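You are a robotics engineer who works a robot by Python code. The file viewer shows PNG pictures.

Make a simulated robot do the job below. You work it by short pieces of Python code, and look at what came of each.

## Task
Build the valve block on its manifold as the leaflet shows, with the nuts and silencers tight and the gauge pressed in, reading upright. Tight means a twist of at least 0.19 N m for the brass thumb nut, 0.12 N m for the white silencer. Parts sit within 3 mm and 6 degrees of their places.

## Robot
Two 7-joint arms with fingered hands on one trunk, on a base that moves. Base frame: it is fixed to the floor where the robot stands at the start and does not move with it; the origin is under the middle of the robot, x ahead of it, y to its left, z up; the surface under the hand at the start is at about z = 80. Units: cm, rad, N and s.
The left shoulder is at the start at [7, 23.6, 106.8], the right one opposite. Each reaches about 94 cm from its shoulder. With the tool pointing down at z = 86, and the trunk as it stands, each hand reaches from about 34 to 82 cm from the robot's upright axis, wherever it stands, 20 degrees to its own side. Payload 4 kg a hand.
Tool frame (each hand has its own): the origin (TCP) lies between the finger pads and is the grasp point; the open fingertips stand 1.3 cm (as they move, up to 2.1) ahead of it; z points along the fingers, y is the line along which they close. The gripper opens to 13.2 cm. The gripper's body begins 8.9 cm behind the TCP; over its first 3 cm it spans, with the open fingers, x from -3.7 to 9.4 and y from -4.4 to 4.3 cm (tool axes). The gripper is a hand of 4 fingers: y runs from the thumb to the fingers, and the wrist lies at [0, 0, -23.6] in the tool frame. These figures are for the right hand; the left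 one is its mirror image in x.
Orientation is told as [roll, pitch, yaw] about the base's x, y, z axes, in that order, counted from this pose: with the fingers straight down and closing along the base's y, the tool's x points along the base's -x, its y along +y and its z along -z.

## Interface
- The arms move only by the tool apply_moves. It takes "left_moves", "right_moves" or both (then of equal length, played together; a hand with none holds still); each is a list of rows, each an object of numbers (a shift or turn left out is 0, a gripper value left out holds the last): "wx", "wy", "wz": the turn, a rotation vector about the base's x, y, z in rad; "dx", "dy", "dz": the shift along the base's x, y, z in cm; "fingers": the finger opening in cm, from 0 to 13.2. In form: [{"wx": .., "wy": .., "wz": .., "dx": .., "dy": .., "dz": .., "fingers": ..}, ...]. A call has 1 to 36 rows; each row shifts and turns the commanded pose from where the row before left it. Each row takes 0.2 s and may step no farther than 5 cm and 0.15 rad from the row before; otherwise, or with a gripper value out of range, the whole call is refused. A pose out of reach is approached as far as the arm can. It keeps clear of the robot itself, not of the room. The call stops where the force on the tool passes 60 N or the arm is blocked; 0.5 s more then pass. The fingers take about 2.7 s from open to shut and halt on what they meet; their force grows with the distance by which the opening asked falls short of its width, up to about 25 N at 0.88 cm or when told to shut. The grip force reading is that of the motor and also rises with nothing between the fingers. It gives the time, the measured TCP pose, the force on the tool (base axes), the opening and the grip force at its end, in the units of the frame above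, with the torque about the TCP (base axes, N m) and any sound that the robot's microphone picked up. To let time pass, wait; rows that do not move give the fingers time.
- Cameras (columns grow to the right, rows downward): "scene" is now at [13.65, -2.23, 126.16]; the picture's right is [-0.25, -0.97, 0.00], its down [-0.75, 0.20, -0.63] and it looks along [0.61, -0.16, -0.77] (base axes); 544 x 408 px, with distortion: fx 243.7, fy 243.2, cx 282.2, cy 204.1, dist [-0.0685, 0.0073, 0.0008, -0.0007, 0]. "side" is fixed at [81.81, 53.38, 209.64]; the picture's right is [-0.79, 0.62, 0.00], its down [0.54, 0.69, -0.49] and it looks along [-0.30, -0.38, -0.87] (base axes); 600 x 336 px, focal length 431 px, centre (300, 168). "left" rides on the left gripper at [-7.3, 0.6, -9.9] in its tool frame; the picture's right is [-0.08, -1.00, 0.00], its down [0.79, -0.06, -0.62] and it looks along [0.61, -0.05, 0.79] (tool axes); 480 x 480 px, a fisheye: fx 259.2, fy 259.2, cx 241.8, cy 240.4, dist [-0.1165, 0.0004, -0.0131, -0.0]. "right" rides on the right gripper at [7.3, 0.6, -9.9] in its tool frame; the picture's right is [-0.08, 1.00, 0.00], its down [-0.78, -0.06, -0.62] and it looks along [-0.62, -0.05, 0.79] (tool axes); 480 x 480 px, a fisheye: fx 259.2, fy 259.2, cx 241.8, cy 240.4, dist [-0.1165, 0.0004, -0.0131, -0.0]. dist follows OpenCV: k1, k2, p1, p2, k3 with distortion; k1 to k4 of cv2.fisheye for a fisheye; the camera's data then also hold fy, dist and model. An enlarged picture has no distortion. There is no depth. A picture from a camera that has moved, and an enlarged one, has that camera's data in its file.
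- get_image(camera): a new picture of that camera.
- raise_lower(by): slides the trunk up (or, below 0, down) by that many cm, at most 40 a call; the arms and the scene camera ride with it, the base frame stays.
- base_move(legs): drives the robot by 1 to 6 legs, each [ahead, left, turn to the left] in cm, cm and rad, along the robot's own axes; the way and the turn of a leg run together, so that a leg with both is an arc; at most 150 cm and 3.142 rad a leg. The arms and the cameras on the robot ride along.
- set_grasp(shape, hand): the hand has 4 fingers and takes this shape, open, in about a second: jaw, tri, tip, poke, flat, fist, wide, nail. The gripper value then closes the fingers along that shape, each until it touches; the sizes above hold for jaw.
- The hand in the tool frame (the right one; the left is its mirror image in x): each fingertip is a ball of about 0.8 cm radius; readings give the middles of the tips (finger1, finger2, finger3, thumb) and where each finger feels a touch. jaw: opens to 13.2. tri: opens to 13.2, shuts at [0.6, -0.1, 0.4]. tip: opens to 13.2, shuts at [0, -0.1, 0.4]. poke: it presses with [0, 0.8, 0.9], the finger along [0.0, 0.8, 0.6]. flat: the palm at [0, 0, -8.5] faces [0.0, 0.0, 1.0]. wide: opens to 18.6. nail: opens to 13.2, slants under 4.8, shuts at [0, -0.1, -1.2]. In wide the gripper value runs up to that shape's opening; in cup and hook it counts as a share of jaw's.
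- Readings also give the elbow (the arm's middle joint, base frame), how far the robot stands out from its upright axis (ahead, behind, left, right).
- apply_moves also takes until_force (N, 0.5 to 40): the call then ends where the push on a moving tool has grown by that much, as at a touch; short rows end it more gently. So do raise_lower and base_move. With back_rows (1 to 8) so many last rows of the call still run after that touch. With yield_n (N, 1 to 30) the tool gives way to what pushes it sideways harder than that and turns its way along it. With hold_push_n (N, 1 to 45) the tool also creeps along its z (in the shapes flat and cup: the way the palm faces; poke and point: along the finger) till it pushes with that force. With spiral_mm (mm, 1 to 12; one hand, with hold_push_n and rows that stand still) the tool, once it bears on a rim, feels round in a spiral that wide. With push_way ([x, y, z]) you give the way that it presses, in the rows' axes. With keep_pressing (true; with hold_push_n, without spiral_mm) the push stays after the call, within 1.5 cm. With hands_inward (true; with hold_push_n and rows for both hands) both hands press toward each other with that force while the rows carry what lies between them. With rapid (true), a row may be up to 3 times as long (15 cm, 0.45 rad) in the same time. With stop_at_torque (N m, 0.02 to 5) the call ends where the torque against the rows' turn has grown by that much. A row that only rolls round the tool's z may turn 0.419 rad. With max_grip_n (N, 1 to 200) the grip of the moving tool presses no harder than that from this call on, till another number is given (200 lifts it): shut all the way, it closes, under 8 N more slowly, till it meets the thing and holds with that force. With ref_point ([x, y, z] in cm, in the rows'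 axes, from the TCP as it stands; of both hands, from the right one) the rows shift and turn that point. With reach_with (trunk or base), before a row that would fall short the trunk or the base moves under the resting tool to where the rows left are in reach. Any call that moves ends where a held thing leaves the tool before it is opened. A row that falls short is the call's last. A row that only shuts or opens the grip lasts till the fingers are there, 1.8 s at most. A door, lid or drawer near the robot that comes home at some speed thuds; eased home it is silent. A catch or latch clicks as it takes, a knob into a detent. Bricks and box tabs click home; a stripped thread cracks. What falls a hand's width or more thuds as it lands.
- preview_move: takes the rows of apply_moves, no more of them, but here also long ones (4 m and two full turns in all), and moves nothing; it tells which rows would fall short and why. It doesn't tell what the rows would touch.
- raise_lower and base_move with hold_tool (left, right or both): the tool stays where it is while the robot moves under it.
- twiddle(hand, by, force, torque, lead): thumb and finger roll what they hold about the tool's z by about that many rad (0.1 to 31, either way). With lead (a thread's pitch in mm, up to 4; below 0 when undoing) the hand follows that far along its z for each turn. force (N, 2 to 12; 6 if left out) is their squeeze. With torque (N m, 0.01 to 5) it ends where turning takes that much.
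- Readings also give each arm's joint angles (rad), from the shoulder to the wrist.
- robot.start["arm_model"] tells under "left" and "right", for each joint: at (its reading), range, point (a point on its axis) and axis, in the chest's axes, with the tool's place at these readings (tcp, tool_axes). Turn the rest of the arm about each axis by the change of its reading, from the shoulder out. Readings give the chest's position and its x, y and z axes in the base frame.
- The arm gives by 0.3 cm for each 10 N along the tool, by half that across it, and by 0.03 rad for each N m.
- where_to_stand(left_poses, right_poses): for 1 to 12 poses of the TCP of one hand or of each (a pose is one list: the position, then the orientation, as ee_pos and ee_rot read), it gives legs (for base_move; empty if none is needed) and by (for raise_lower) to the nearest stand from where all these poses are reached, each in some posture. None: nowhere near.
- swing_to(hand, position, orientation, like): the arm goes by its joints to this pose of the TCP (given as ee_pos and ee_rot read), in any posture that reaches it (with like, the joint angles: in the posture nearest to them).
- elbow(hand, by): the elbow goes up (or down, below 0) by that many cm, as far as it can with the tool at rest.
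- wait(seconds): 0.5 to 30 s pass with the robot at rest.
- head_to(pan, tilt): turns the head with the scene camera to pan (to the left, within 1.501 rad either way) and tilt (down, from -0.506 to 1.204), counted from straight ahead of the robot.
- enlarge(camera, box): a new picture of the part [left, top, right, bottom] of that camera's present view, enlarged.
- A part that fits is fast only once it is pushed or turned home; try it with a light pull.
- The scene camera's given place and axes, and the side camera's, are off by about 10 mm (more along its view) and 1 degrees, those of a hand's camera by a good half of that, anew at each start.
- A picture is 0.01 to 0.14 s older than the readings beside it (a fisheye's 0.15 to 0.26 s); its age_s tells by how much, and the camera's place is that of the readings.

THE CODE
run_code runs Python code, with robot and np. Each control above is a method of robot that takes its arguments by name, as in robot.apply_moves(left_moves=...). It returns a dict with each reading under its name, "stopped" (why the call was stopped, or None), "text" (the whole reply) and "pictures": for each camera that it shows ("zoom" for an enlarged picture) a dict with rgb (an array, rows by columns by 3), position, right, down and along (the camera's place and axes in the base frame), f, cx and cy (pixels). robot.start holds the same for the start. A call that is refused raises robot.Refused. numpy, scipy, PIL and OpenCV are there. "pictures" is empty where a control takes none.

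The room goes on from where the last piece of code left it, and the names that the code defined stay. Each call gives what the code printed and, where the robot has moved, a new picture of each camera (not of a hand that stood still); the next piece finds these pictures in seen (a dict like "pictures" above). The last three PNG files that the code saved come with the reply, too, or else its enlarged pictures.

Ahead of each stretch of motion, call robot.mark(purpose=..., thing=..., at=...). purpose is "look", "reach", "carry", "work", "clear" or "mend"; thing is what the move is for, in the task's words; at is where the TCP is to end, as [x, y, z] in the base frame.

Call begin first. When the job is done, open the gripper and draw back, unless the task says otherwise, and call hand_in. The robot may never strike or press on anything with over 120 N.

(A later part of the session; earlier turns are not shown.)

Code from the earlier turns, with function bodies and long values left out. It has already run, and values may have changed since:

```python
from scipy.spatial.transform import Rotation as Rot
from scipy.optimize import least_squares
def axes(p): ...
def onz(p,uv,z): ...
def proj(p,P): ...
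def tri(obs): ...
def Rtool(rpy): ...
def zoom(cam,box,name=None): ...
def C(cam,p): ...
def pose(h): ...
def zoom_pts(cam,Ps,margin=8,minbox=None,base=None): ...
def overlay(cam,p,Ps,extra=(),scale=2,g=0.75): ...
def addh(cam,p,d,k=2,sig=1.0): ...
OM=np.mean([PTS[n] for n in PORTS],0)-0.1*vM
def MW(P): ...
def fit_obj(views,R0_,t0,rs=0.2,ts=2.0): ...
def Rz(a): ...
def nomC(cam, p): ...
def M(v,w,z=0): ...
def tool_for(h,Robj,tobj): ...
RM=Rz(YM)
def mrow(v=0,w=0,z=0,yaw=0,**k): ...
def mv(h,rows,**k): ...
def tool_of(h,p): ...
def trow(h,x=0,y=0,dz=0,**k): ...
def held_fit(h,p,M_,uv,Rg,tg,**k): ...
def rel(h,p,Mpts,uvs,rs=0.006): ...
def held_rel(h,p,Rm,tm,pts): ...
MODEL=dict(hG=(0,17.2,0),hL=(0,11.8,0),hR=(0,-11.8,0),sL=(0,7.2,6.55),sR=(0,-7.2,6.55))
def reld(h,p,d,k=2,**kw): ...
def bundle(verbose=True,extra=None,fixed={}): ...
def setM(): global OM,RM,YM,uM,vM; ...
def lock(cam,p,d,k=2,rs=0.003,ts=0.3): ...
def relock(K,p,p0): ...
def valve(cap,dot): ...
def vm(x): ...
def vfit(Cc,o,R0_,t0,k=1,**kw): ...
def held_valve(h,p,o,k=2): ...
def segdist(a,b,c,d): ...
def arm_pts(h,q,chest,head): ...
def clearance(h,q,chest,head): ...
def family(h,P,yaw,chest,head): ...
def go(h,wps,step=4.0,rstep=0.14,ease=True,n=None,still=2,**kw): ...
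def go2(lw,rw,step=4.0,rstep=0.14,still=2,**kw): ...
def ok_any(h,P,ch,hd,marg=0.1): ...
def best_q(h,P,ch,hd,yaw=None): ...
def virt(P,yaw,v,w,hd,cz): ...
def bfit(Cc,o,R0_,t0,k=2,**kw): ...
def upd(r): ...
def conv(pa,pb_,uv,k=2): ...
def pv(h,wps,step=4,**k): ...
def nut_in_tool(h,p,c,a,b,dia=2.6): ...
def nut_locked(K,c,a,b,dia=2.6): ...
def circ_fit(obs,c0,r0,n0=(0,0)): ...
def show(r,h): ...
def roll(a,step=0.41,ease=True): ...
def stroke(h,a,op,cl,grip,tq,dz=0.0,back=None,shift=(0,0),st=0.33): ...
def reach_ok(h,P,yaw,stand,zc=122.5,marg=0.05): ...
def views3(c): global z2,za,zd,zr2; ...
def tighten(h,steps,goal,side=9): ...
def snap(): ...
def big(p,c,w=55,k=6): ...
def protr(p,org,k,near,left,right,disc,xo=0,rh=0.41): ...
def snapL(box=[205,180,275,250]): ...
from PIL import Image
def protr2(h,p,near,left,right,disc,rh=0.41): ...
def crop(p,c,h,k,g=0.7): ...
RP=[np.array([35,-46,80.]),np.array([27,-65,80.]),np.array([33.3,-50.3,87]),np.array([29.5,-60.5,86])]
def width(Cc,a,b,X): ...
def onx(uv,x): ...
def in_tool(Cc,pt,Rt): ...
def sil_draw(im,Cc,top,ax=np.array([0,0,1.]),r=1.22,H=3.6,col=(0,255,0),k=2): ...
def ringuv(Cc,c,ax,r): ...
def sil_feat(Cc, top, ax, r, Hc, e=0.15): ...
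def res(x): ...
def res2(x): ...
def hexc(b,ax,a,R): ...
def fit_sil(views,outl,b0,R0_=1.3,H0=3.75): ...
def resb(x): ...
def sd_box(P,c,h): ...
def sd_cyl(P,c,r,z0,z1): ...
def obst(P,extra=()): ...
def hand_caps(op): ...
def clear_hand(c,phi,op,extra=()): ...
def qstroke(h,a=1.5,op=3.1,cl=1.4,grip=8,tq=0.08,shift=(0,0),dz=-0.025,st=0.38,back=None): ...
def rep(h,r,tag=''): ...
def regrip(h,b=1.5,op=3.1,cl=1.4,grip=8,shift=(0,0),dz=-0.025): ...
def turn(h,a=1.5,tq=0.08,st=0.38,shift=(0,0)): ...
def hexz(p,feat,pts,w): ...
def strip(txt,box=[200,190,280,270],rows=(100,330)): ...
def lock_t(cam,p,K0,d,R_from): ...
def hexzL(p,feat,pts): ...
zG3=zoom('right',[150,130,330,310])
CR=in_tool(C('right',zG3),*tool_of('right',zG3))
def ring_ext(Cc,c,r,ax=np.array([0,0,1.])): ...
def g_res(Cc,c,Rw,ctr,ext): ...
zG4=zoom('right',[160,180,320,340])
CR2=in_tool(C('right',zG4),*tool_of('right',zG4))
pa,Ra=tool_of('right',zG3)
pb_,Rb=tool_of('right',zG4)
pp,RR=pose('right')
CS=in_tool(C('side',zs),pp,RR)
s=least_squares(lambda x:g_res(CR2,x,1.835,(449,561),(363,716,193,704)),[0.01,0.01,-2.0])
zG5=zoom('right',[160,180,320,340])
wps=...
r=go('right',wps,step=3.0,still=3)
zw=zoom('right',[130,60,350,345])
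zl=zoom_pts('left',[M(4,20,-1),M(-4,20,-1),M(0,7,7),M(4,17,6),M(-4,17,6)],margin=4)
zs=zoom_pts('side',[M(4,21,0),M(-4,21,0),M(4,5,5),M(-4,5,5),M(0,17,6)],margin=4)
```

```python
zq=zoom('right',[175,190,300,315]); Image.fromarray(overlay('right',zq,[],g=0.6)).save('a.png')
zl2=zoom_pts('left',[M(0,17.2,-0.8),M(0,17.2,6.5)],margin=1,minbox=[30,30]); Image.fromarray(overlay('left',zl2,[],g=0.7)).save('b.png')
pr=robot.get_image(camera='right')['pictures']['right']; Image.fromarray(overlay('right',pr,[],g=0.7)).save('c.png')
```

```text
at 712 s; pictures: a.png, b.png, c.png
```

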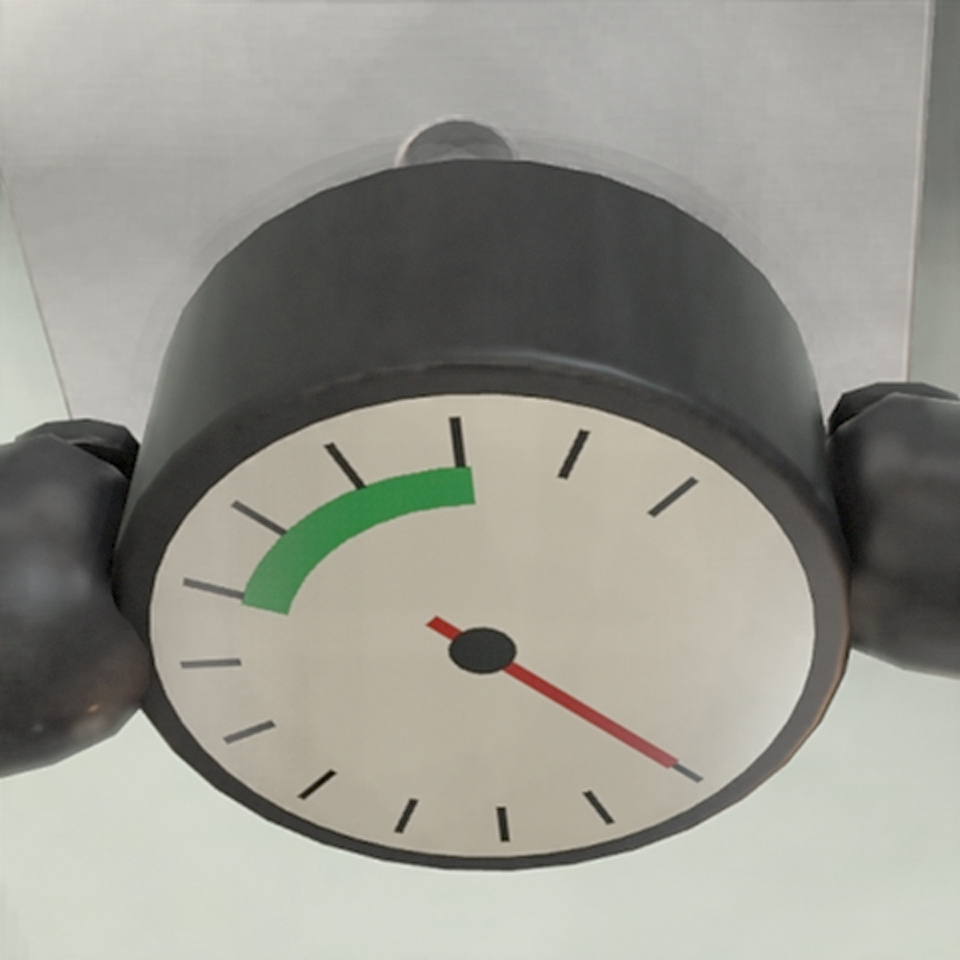

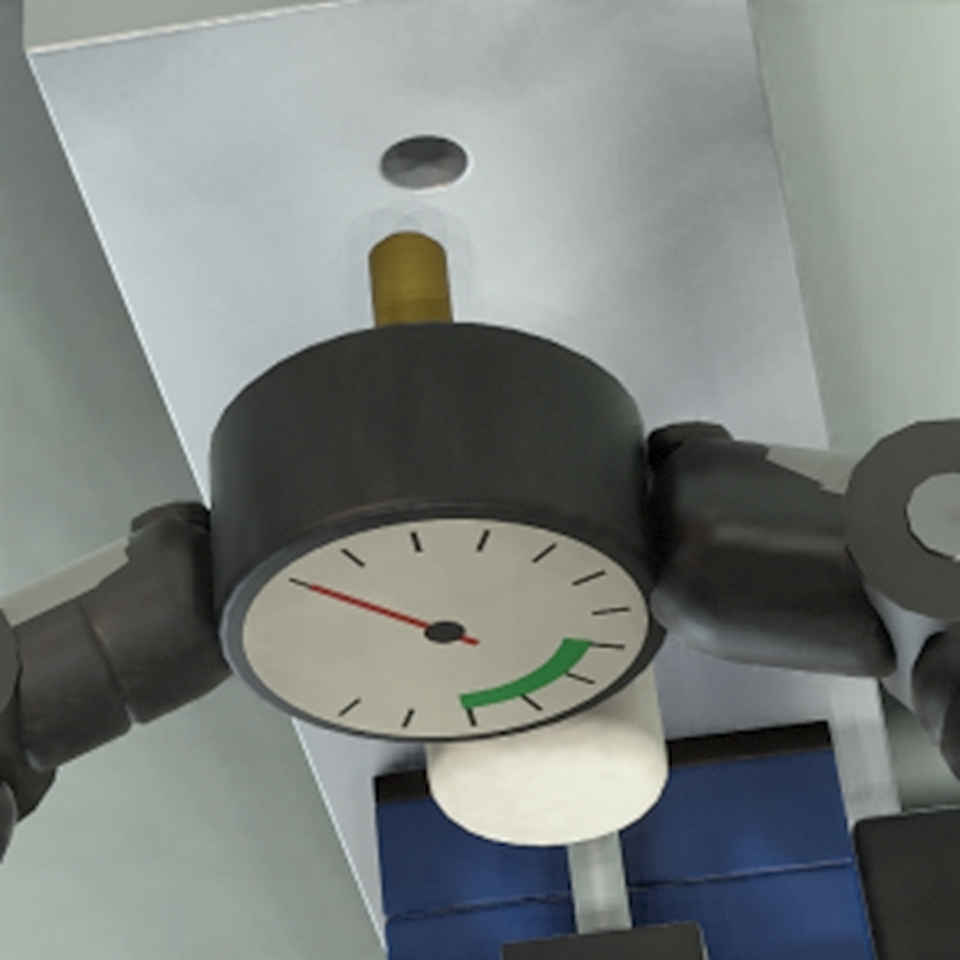

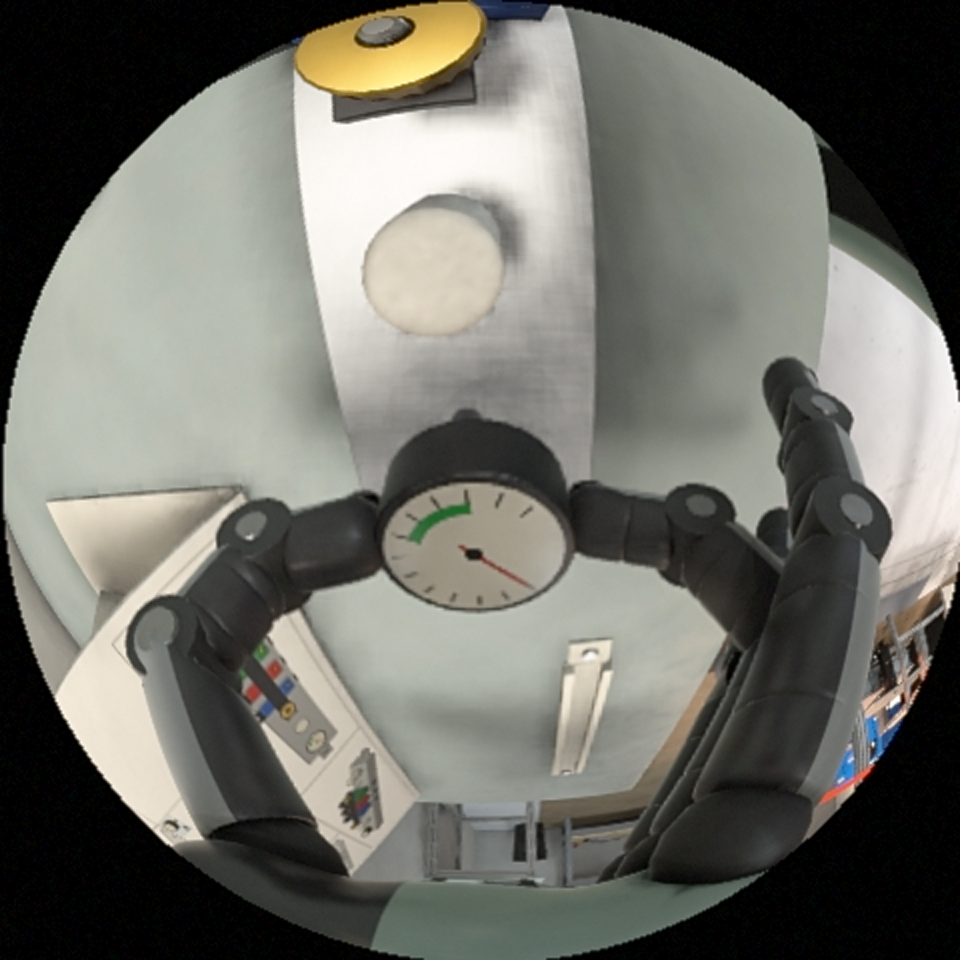

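```python
KL=lock('left',zl,{'cFL':(620,88),'cNL':(207,154),'hG':conv(zl2,zl,(424,162)),'sL':(567,850),'bd':(465,793),'rd':(492,867)},rs=0.01)
KL2=relock(KL,zl2,zl)
def lock_lines(cam,p,pts,lines,rs=0.005,ts=0.3):
    Cc=nomC(cam,p); A=RM.T@axes(Cc); o=RM.T@(Cc['position']-OM)
    def mk(x):
        q=dict(Cc); B=Rot.from_rotvec(x[:3]).as_matrix()@A; q['right'],q['down'],q['along']=B.T; q['position']=o+x[3:]; return q
    def res(x):
        q=mk(x); out=[]
        for P,uv,sg in pts: out+=list((proj(q,np.array(P,float))*2-np.array(uv))/sg)
        for v_,uv in lines: out.append((onz(q,np.array(uv)/2,0)[0]-v_)/0.03)
        return np.r_[out,x[:3]/rs,x[3:]/ts]
    s=least_squares(res,np.zeros(6)); print(cam,s.x.round(3),s.fun.round(1)); return mk(s.x)
KRw=lock_lines('right',zw,[(MODEL['hG'],conv(zq,zw,(456,170)),1),((0,11.8,3.75),(424,399),3)],[(3.55,(152,0)),(3.55,(345,680)),(-3.55,(658,0)),(-3.55,(617,665)),(3.55,conv(zq,zw,(0,178))),(3.55,conv(zq,zw,(73,418))),(-3.55,conv(zq,zw,(933,0))),(-3.55,conv(zq,zw,(907,380)))])
KRq=relock(KRw,zq,zw)
tR=[(701,779),(611,823),(505,841),(398,832),(301,797),(225,741),(181,665),(184,581),(234,503),(328,444),(455,418),(585,430),(695,480)]
tL=[(290,580),(344,549),(416,533),(487,530),(555,545),(604,573),(629,609),(624,647),(593,681),(541,709),(474,725),(404,726),(341,715)]
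def dial_pts(x):
    a=np.radians(135-22.5*np.arange(13)); P=x[6]*np.stack([np.cos(a),np.sin(a),0*a],1)
    Rg=Rot.from_rotvec(x[3:6]).as_matrix(); return x[:3]+P@Rg.T,Rg
def fit_dial(views,x0,stem=None):
    def res(x):
        P,Rg=dial_pts(x); out=[]
        for K,t,c,sg in views:
            ok=[i for i,q in enumerate(t) if q is not None]
            out+=list(((proj(K,P[ok])*2-np.array([t[i] for i in ok]))/sg).ravel())+list((proj(K,x[:3]+Rg@[0,0,0.02])*2-c)/sg)
        if stem:
            K,uvs=stem; a=proj(K,x[:3]+Rg@[0,0,-2.5])*2; b=proj(K,x[:3]+Rg@[0,0,-4.0])*2; n=np.array([(b-a)[1],-(b-a)[0]]); n/=np.linalg.norm(n)
            out+=[(np.array(u)-a)@n/1.0 for u in uvs]
        return np.array(out)
    return least_squares(res,x0)
s=fit_dial([(KRq,tR,(482,650),2),(KL2,tL,(444,631),2)],[0,17.2,5.1,0.001,0.001,0.001,1.65],stem=(KL2,[(408,258),(414,323)])); print(s.x.round(3),np.abs(s.fun).max().round(1),s.fun[-2:].round(1))
P,Rg=dial_pts(s.x)
for L in (4.0,4.1,4.2,4.3): tip=s.x[:3]+Rg@[0,0,-L]; print(L,tip.round(3),ringuv(KL2,tip,Rg[:,2],0.38)[:,1].min().round(1))
```

```text
left lock rms 0.54 [ 0.008 -0.001  0.003 -0.142 -0.148  0.249]
right [-0.002 -0.001  0.    -0.105  0.216 -0.03 ] [ 0.9  0.1  0.  -0.2 -0.7  0.5  0.6 -0.6  0.5 -0.7 -0.5 -0.2 -0.4 -0.1  0.1 -0.3  0.7 -0.1]
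[-0.287 17.235  5.099 -0.009 -0.    -0.004  1.687] 1.6 [0.1 0.5]
4.0 [-0.286 17.198  1.099] 236.7
4.1 [-0.286 17.197  0.999] 228.3
4.2 [-0.286 17.197  0.899] 219.9
4.3 [-0.286 17.196  0.799] 211.6
at 712 s; pictures: none, as the robot has not moved
```

```python
r=mv('right',[mrow(0.15,0,-0.3),mrow(0.12,0,-0.35),{},{}])
print(MW(pose('right')[0]))
zq=zoom('right',[175,190,300,315]); Image.fromarray(overlay('right',zq,[],g=0.6)).save('a.png')
zl2=zoom_pts('left',[M(0,17.2,-0.8),M(0,17.2,6.5)],margin=1,minbox=[30,30]); Image.fromarray(overlay('left',zl2,[],g=0.7)).save('b.png')
zw=zoom('right',[130,60,350,345]); Image.fromarray(overlay('right',zw,[],g=0.8)).save('c.png')
```

```text
right pos [33.19, -9.88, 85.55] rot [-0.003, -0.003, 1.2] F [0.4, -0.3, -0.4] T [-0.02, 0.02, 0.03] open 3.55 grip 14.6 | stopped: None
[-0.117 16.997  2.653]
at 713 s; pictures: scene, right, side, a.png, b.png, c.png
```

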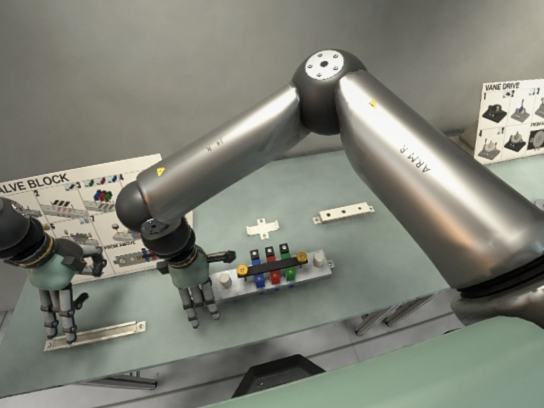

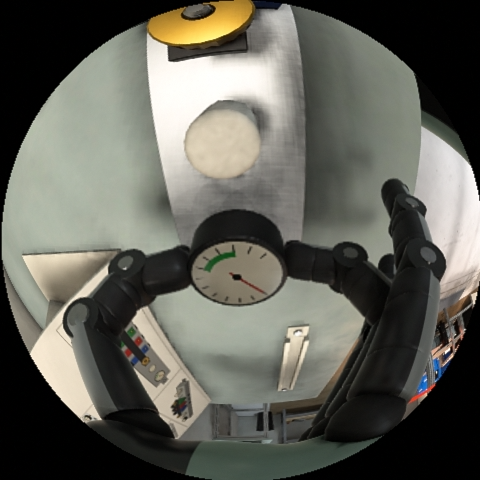

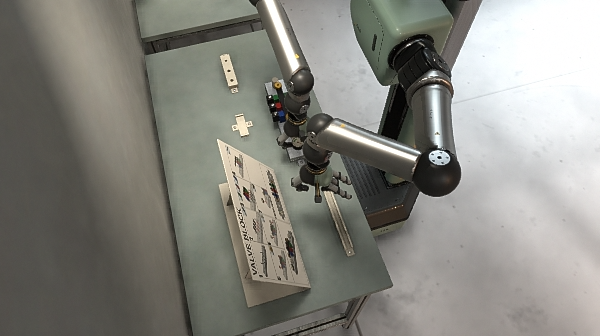

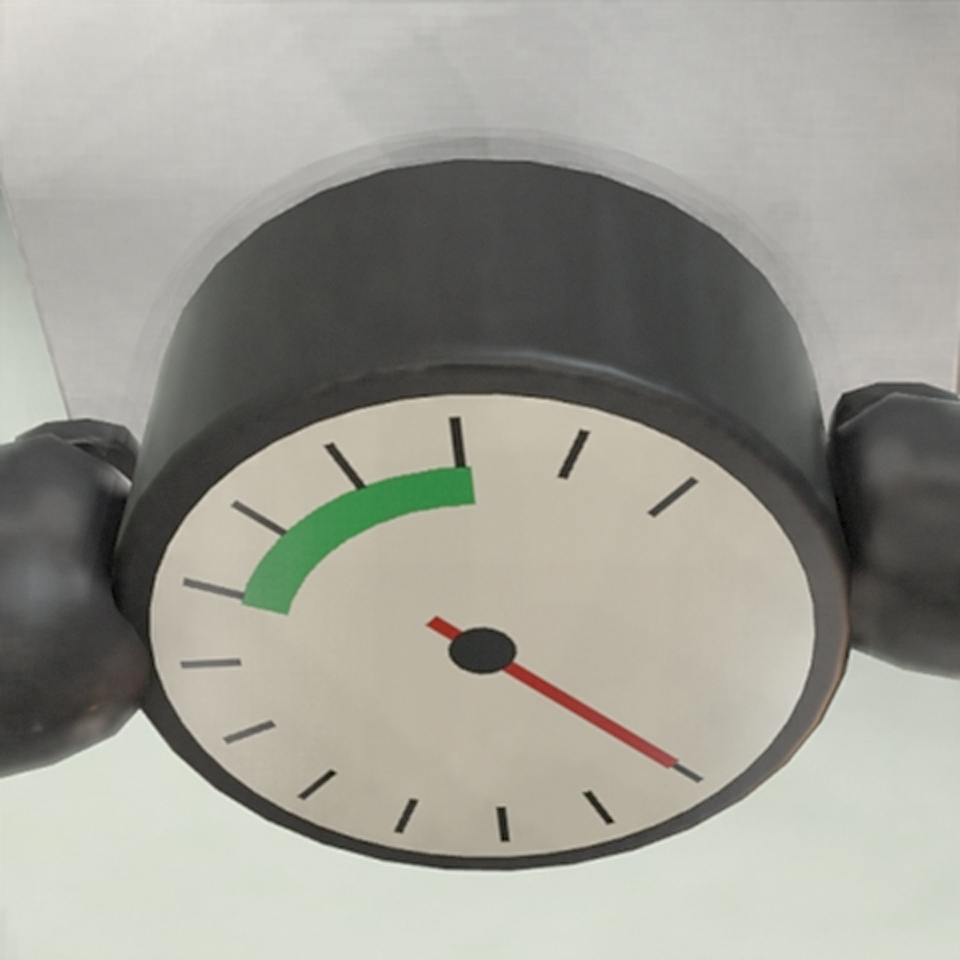

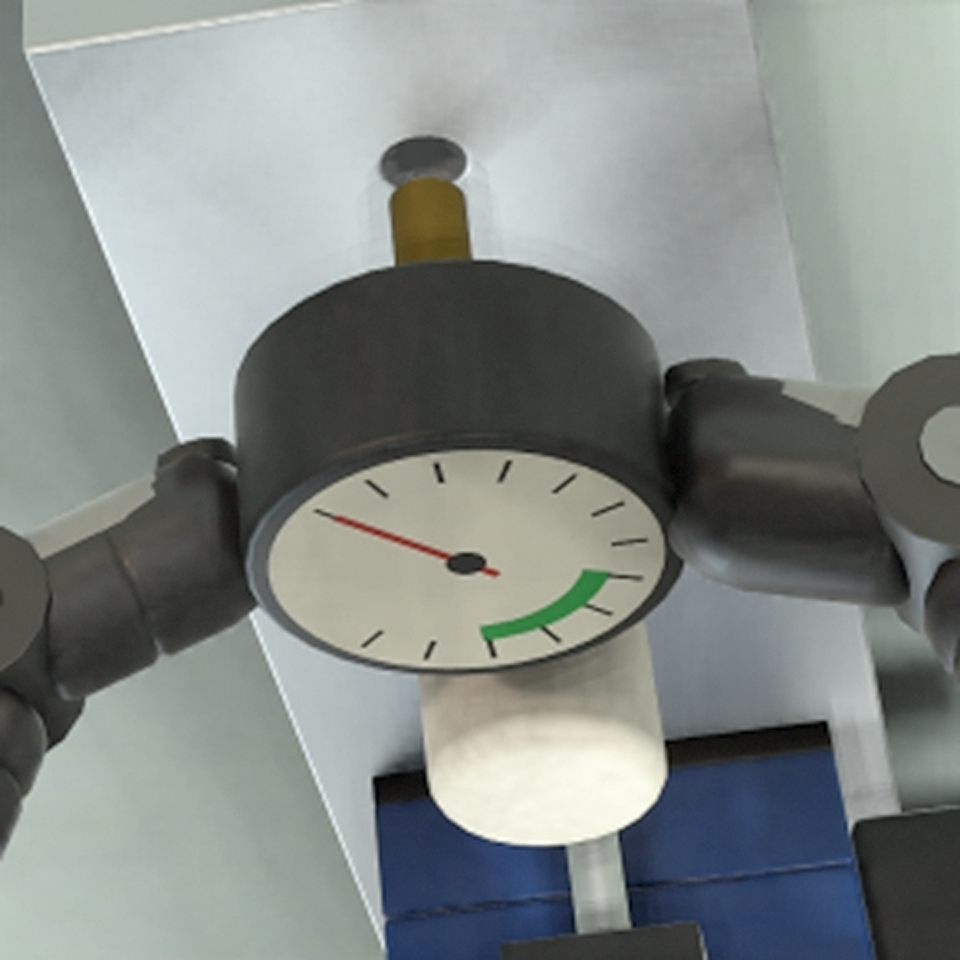

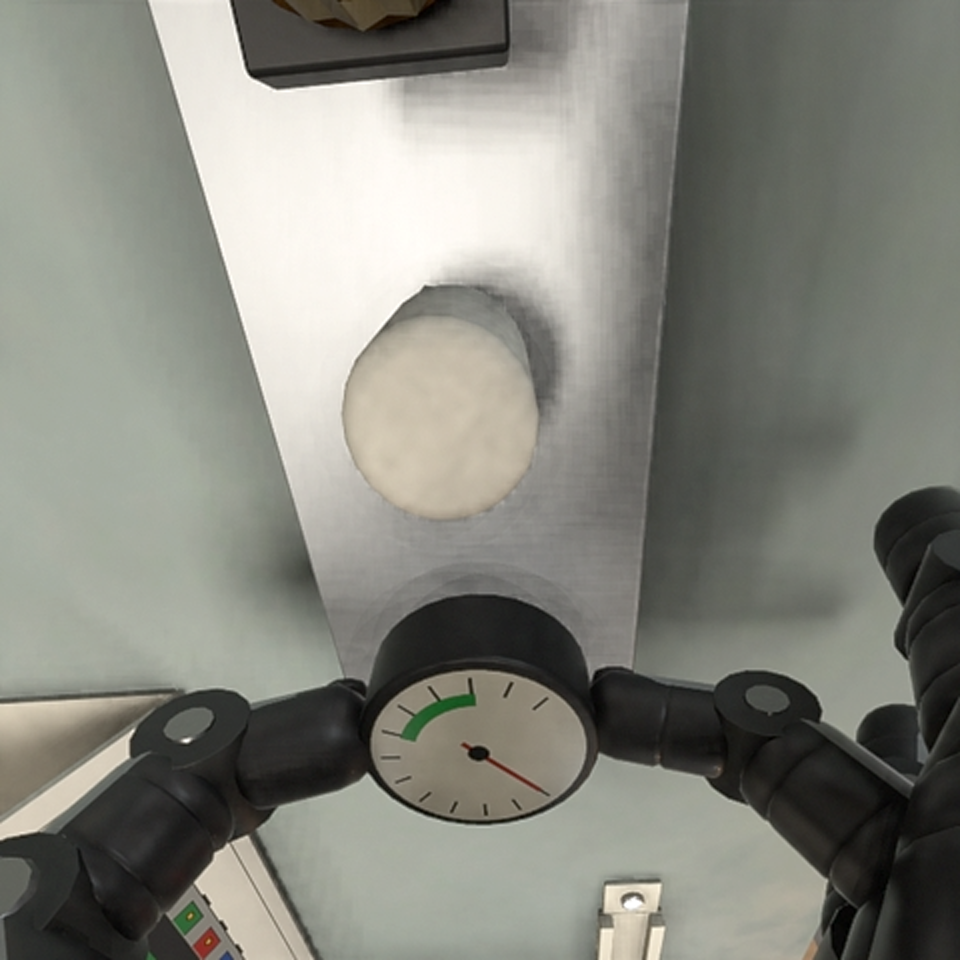

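```python
fa=[((268,84),(276,88),3.9),((479,63),(508,66),3.9),((424,491),(444,520),3.7),((412,274),(425,286),0.05)]
PA=[onz(KRw,np.array(a)/2,z_) for a,b,z_ in fa]; print(np.round(PA,2))
c_old=s.x[:3].copy(); tip_old=c_old+Rg@[0,0,-4.07]
def resm(d):
    q=dict(KRw); q['position']=KRw['position']+d; out=[]
    for P_,(a,b,z_) in zip(PA,fa): out+=list((proj(q,P_)*2-np.array(b))/(2 if z_>3.8 else 4))
    for v_,uv in [(3.55,(149,0)),(3.55,(344,680)),(-3.55,(688,0)),(-3.55,(634,665))]: out.append((onz(q,np.array(uv)/2,0)[0]-v_)/0.03)
    out+=list(((proj(KL2,c_old+d)-proj(KL2,c_old))*2-[22,-68])/1.2)
    return np.array(out)
sm=least_squares(resm,[0.27,0.001,-0.65]); print(sm.x.round(3),sm.fun.round(1)); print('tip',(tip_old+sm.x).round(3))
```

```text
[[ 1.13  8.65  3.9 ]
 [-1.02  8.67  3.9 ]
 [ 0.19 13.09  3.7 ]
 [ 0.39 10.66  0.05]]
[ 0.257 -0.13  -0.711] [ 0.3  0.4 -0.7 -0.  -1.3 -0.5 -0.2  0.1  0.3  1.   0.7 -1.1  0.2 -0.4]
tip [-0.029 17.068  0.318]
at 713 s; pictures: none, as the robot has not moved
```

```python
r=mv('right',[mrow(0.025,0.11,-0.03),{}]+[dict(dz=-0.15)]*3+[dict(dz=-0.2)]*6,until_force=4)
print(MW(pose('right')[0]),r.get('right_touch'),[(k,v) for k,v in r.items() if 'sound' in k or 'heard' in k])
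zq=zoom('right',[175,190,300,315]); Image.fromarray(overlay('right',zq,[],g=0.6)).save('a.png')
zl2=zoom_pts('left',[M(0,17.2,-0.8),M(0,17.2,6.5)],margin=1,minbox=[30,30]); Image.fromarray(overlay('left',zl2,[],g=0.7)).save('b.png')
```

```text
right pos [33.3, -9.87, 83.88] rot [-0.003, -0.003, 1.2] F [-0.2, -1.1, 0.9] T [-0.02, 0.01, -0.02] open 3.53 grip 14.6 | stopped: None
[-0.018 17.046  0.983] [None, [0.0, 2.04, -1.07], None, [-0.14, -2.01, -1.19]] []
at 715 s; pictures: scene, right, side, a.png, b.png
```

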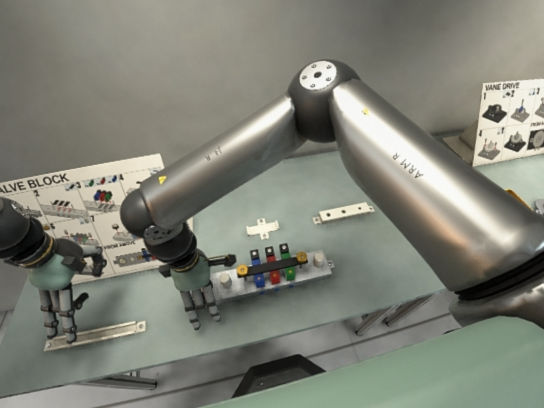

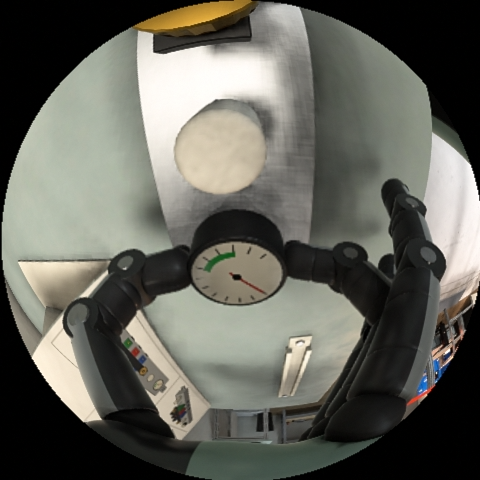

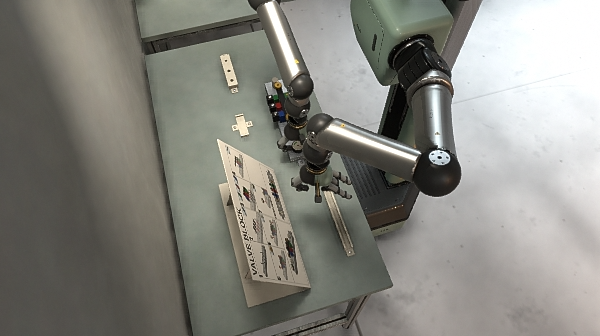

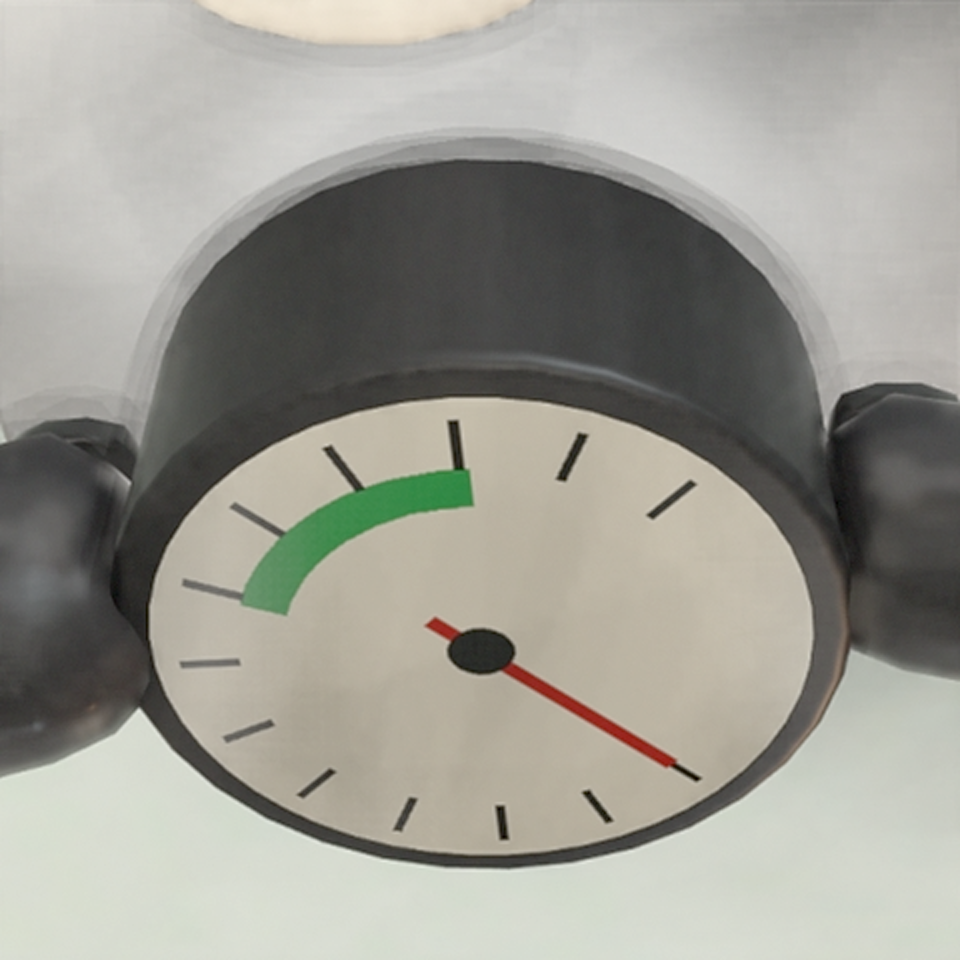

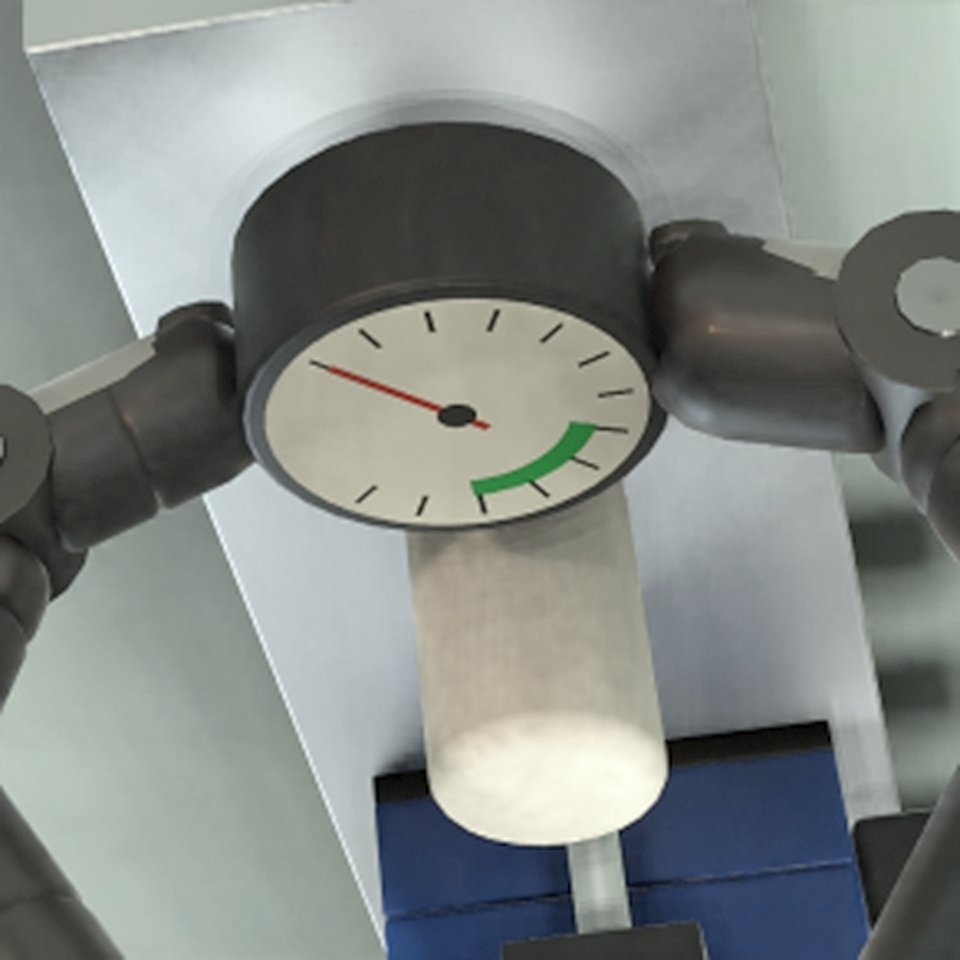

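```python
robot.mark(purpose='work',thing='gauge',at=[float(a) for a in M(0,17.1,0.3)])
r=mv('right',[dict(dz=-0.1)]*8,until_force=5)
print(MW(pose('right')[0]),r.get('right_touch'),[(k,v) for k,v in r.items() if 'sound' in k or 'heard' in k]); print(r['text'][:300])
zq=zoom('right',[175,190,300,315]); Image.fromarray(overlay('right',zq,[],g=0.6)).save('a.png')
zl2=zoom_pts('left',[M(0,17.2,-0.8),M(0,17.2,6.5)],margin=1,minbox=[30,30]); Image.fromarray(overlay('left',zl2,[],g=0.7)).save('b.png')
```

```text
right pos [33.21, -9.86, 84.01] rot [-0.003, -0.003, 1.2] F [-1.9, -3.1, 0.3] T [0.05, -0.06, -0.01] open 3.58 grip 14.0 | stopped: stopped in row 4 (right hand): the force on the tool changed by as much as was asked; the commanded pose now lies on the row's line, as far along as the tool got
[-0.105 17.023  1.113] [None, [-0.1, 2.06, -1.08], None, [-0.18, -2.18, -1.22]] [('heard', 'snap')]
t: 716.3
left_ee_pos: [42.35, 9.79, 93.2]
left_ee_rot: [-0.003, 0.004, 0.867]
left_wrist_force: [0.4, -1.0, -0.3]
left_ft_torque: [-0.04, 0.01, -0.02]
left_opening: 3.49
left_gripper_force: 0.2
left_shape: nail
left_fingertips: [[-2.27, 10.18, -1.03], [0.01, 2.48, -1.09], [2.24, 10.28, -1.24], [-0.0
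at 716 s; pictures: scene, side, a.png, b.png
```

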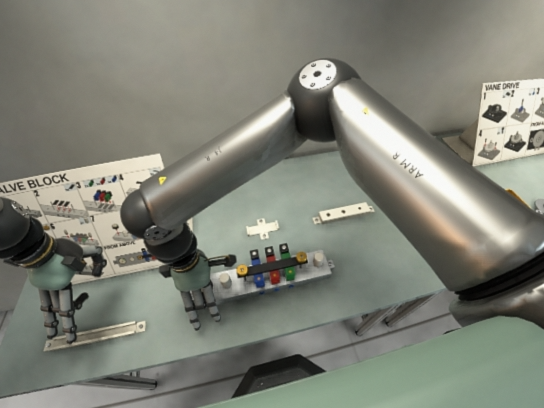

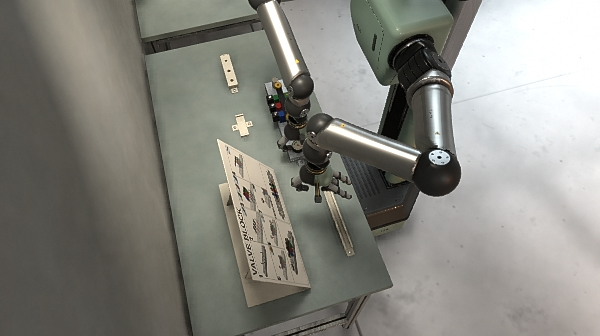

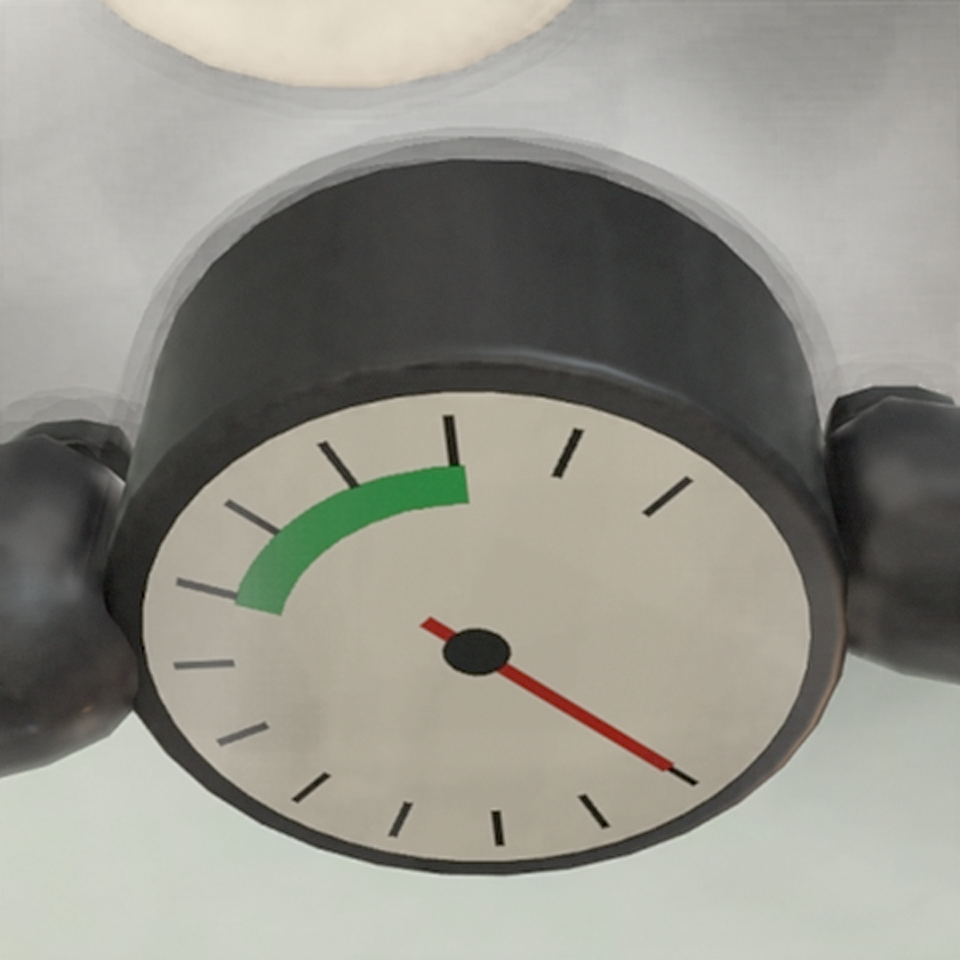

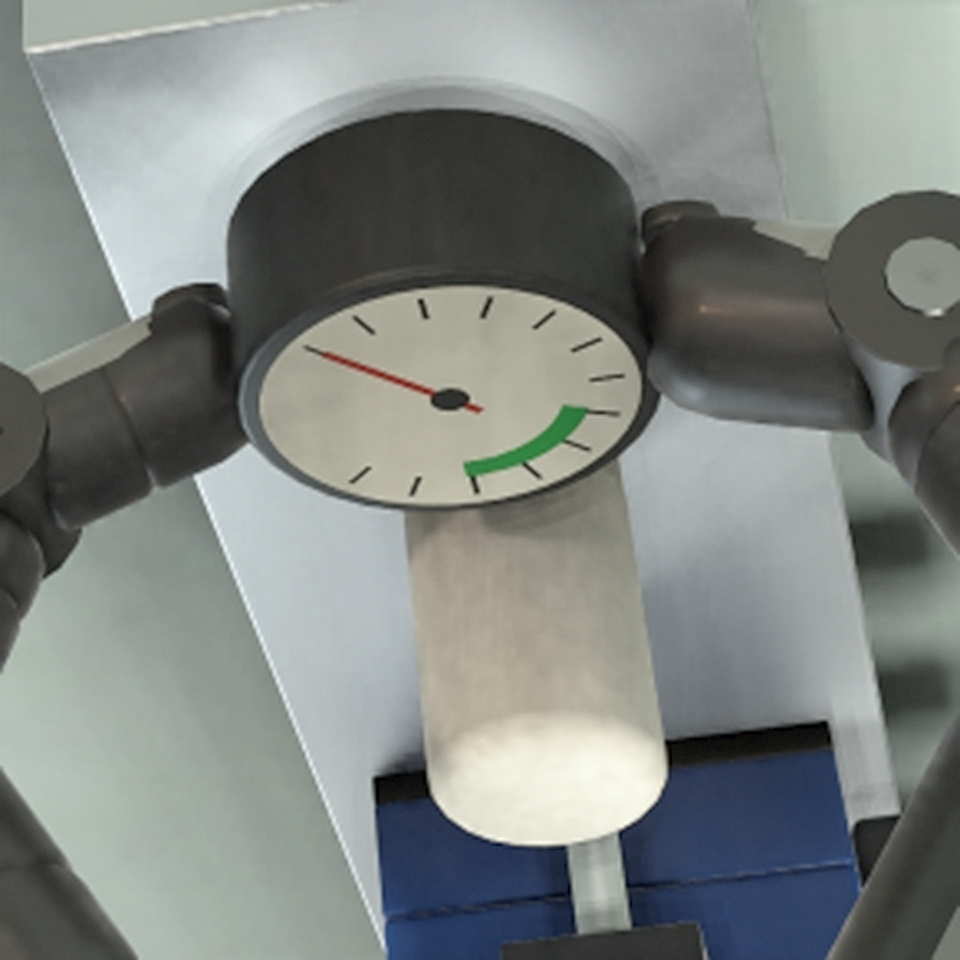

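```python
r=mv('right',[dict(dz=-0.1)]*8,until_force=12)
print(MW(pose('right')[0]),r.get('right_touch'),r.get('heard'))
zA_=zoom_pts('left',[M(0,17.2,-0.8),M(0,17.2,6.5)],margin=1,minbox=[30,30]); Image.fromarray(overlay('left',zA_,[],g=0.7)).save('a.png')
Fz=r['right_wrist_force'][2]
r=mv('right',[dict(dz=0.1)]*6,until_force=float(max(Fz,0)+4))
print(MW(pose('right')[0]),r.get('right_touch'),r.get('heard'))
zB_=zoom_pts('left',[M(0,17.2,-0.8),M(0,17.2,6.5)],margin=1,minbox=[30,30]); Image.fromarray(overlay('left',zB_,[],g=0.7)).save('b.png')
```

```text
right pos [33.24, -9.88, 83.96] rot [-0.003, -0.003, 1.2] F [-2.7, -1.7, 3.1] T [0.01, -0.01, 0.0] open 3.63 grip 14.1 | stopped: stopped in row 7 (right hand): the force on the tool changed by as much as was asked; the commanded pose now lies on the row's line, as far along as the tool got
[-0.07  17.015  1.063] [None, [-0.15, 1.96, -1.13], None, [-0.14, -2.1, -1.16]] None
right pos [33.32, -9.76, 83.97] rot [-0.003, -0.003, 1.2] F [-0.4, -1.2, -2.2] T [0.02, 0.0, 0.02] open 3.46 grip 13.6 | stopped: stopped in row 6 (right hand): the force on the tool changed by as much as was asked; the commanded pose now lies on the row's line, as far along as the tool got
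[-0.039 17.156  1.073] [None, [-0.21, 1.98, -1.09], None, [-0.13, -2.16, -1.25]] None
at 720 s; pictures: scene, side, a.png, b.png
```

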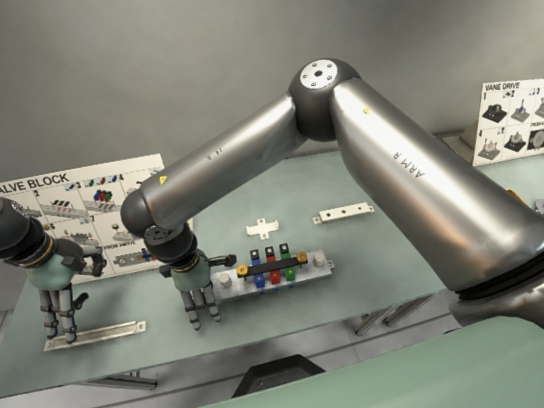

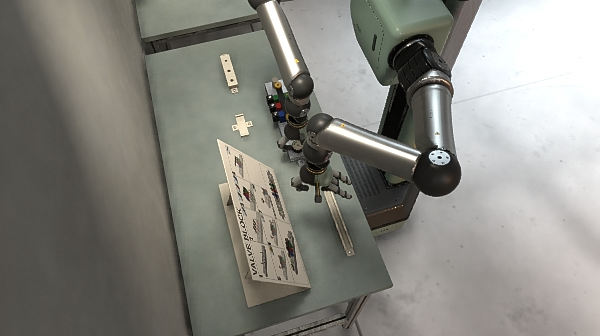

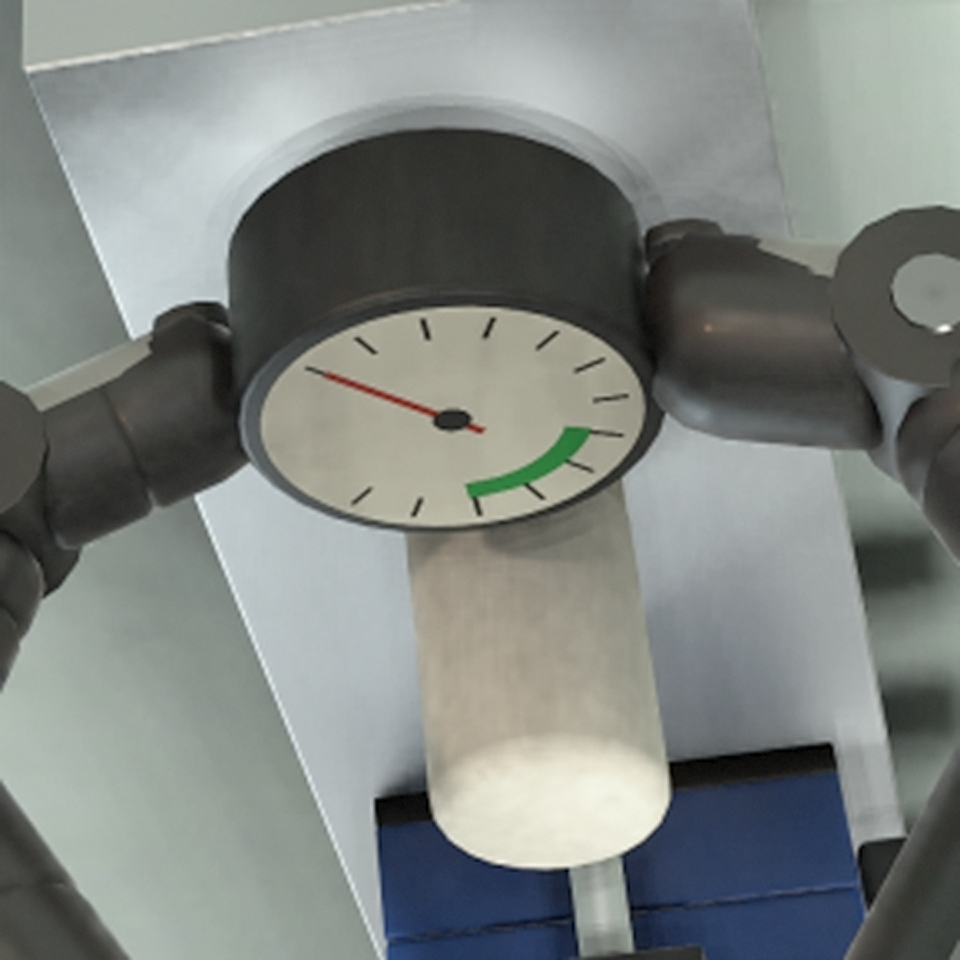

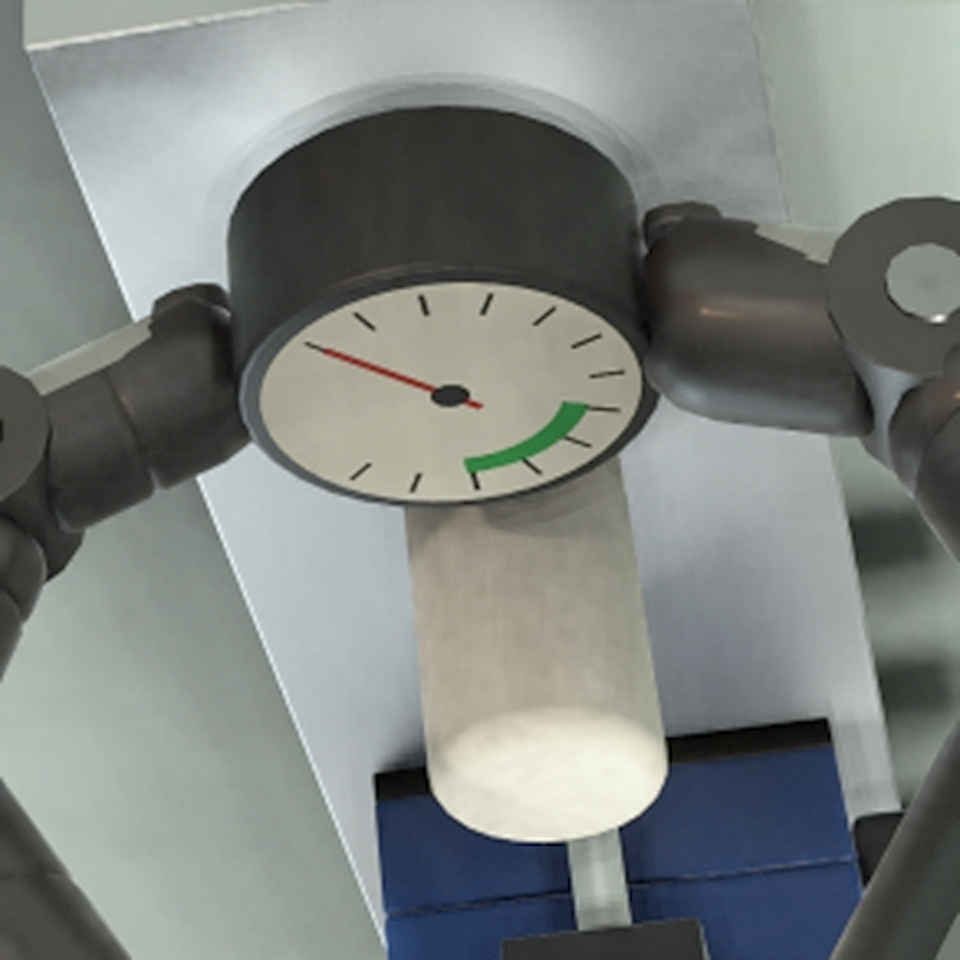

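```python
tg=M(-4,-20,16)
robot.mark(purpose='clear',thing='gauge',at=[float(a) for a in tg])
r=mv('right',[dict(fingers=5.3)])
p0,_=pose('right'); m0=MW(p0)
wps=[(p0+[0,0,3.5],None,None),(M(m0[0]-0.3,m0[1]-0.5,10),None,None),(M(-2,8,14.5),None,None),(tg,None,None)]
print(pv('right',wps,step=3.5))
r=go('right',wps,step=3.5,still=2); print(r.get('heard'))
zn=zoom_pts('scene',[M(4,21,3),M(-4,21,-3),M(4,-15,5),M(-4,-16,-3)],margin=6); Image.fromarray(overlay('scene',zn,[],g=0.9)).save('a.png')
zs=zoom_pts('side',[M(6,22,-3),M(-5,22,-3),M(6,-16,5),M(-5,-16,5)],margin=4); Image.fromarray(overlay('side',zs,[],g=0.9)).save('b.png')
zl2=zoom_pts('left',[M(0,20,-2),M(0,4,6.5),M(5,10,0),M(-4,10,0)],margin=3); Image.fromarray(overlay('left',zl2,[],g=0.7)).save('c.png')
```

```text
right pos [33.33, -9.81, 84.15] rot [-0.003, -0.003, 1.2] F [-1.4, 0.6, 0.4] T [-0.02, 0.02, 0.0] open 5.28 grip 0.1 | stopped: None
every row is in reach
right pos [15.97, -42.81, 98.82] rot [-0.001, 0.003, 1.201] F [1.0, 0.2, 0.1] T [0.01, 0.0, 0.0] open 5.28 grip 0.0 | stopped: None
None
at 726 s; pictures: scene, right, side, a.png, b.png, c.png
```

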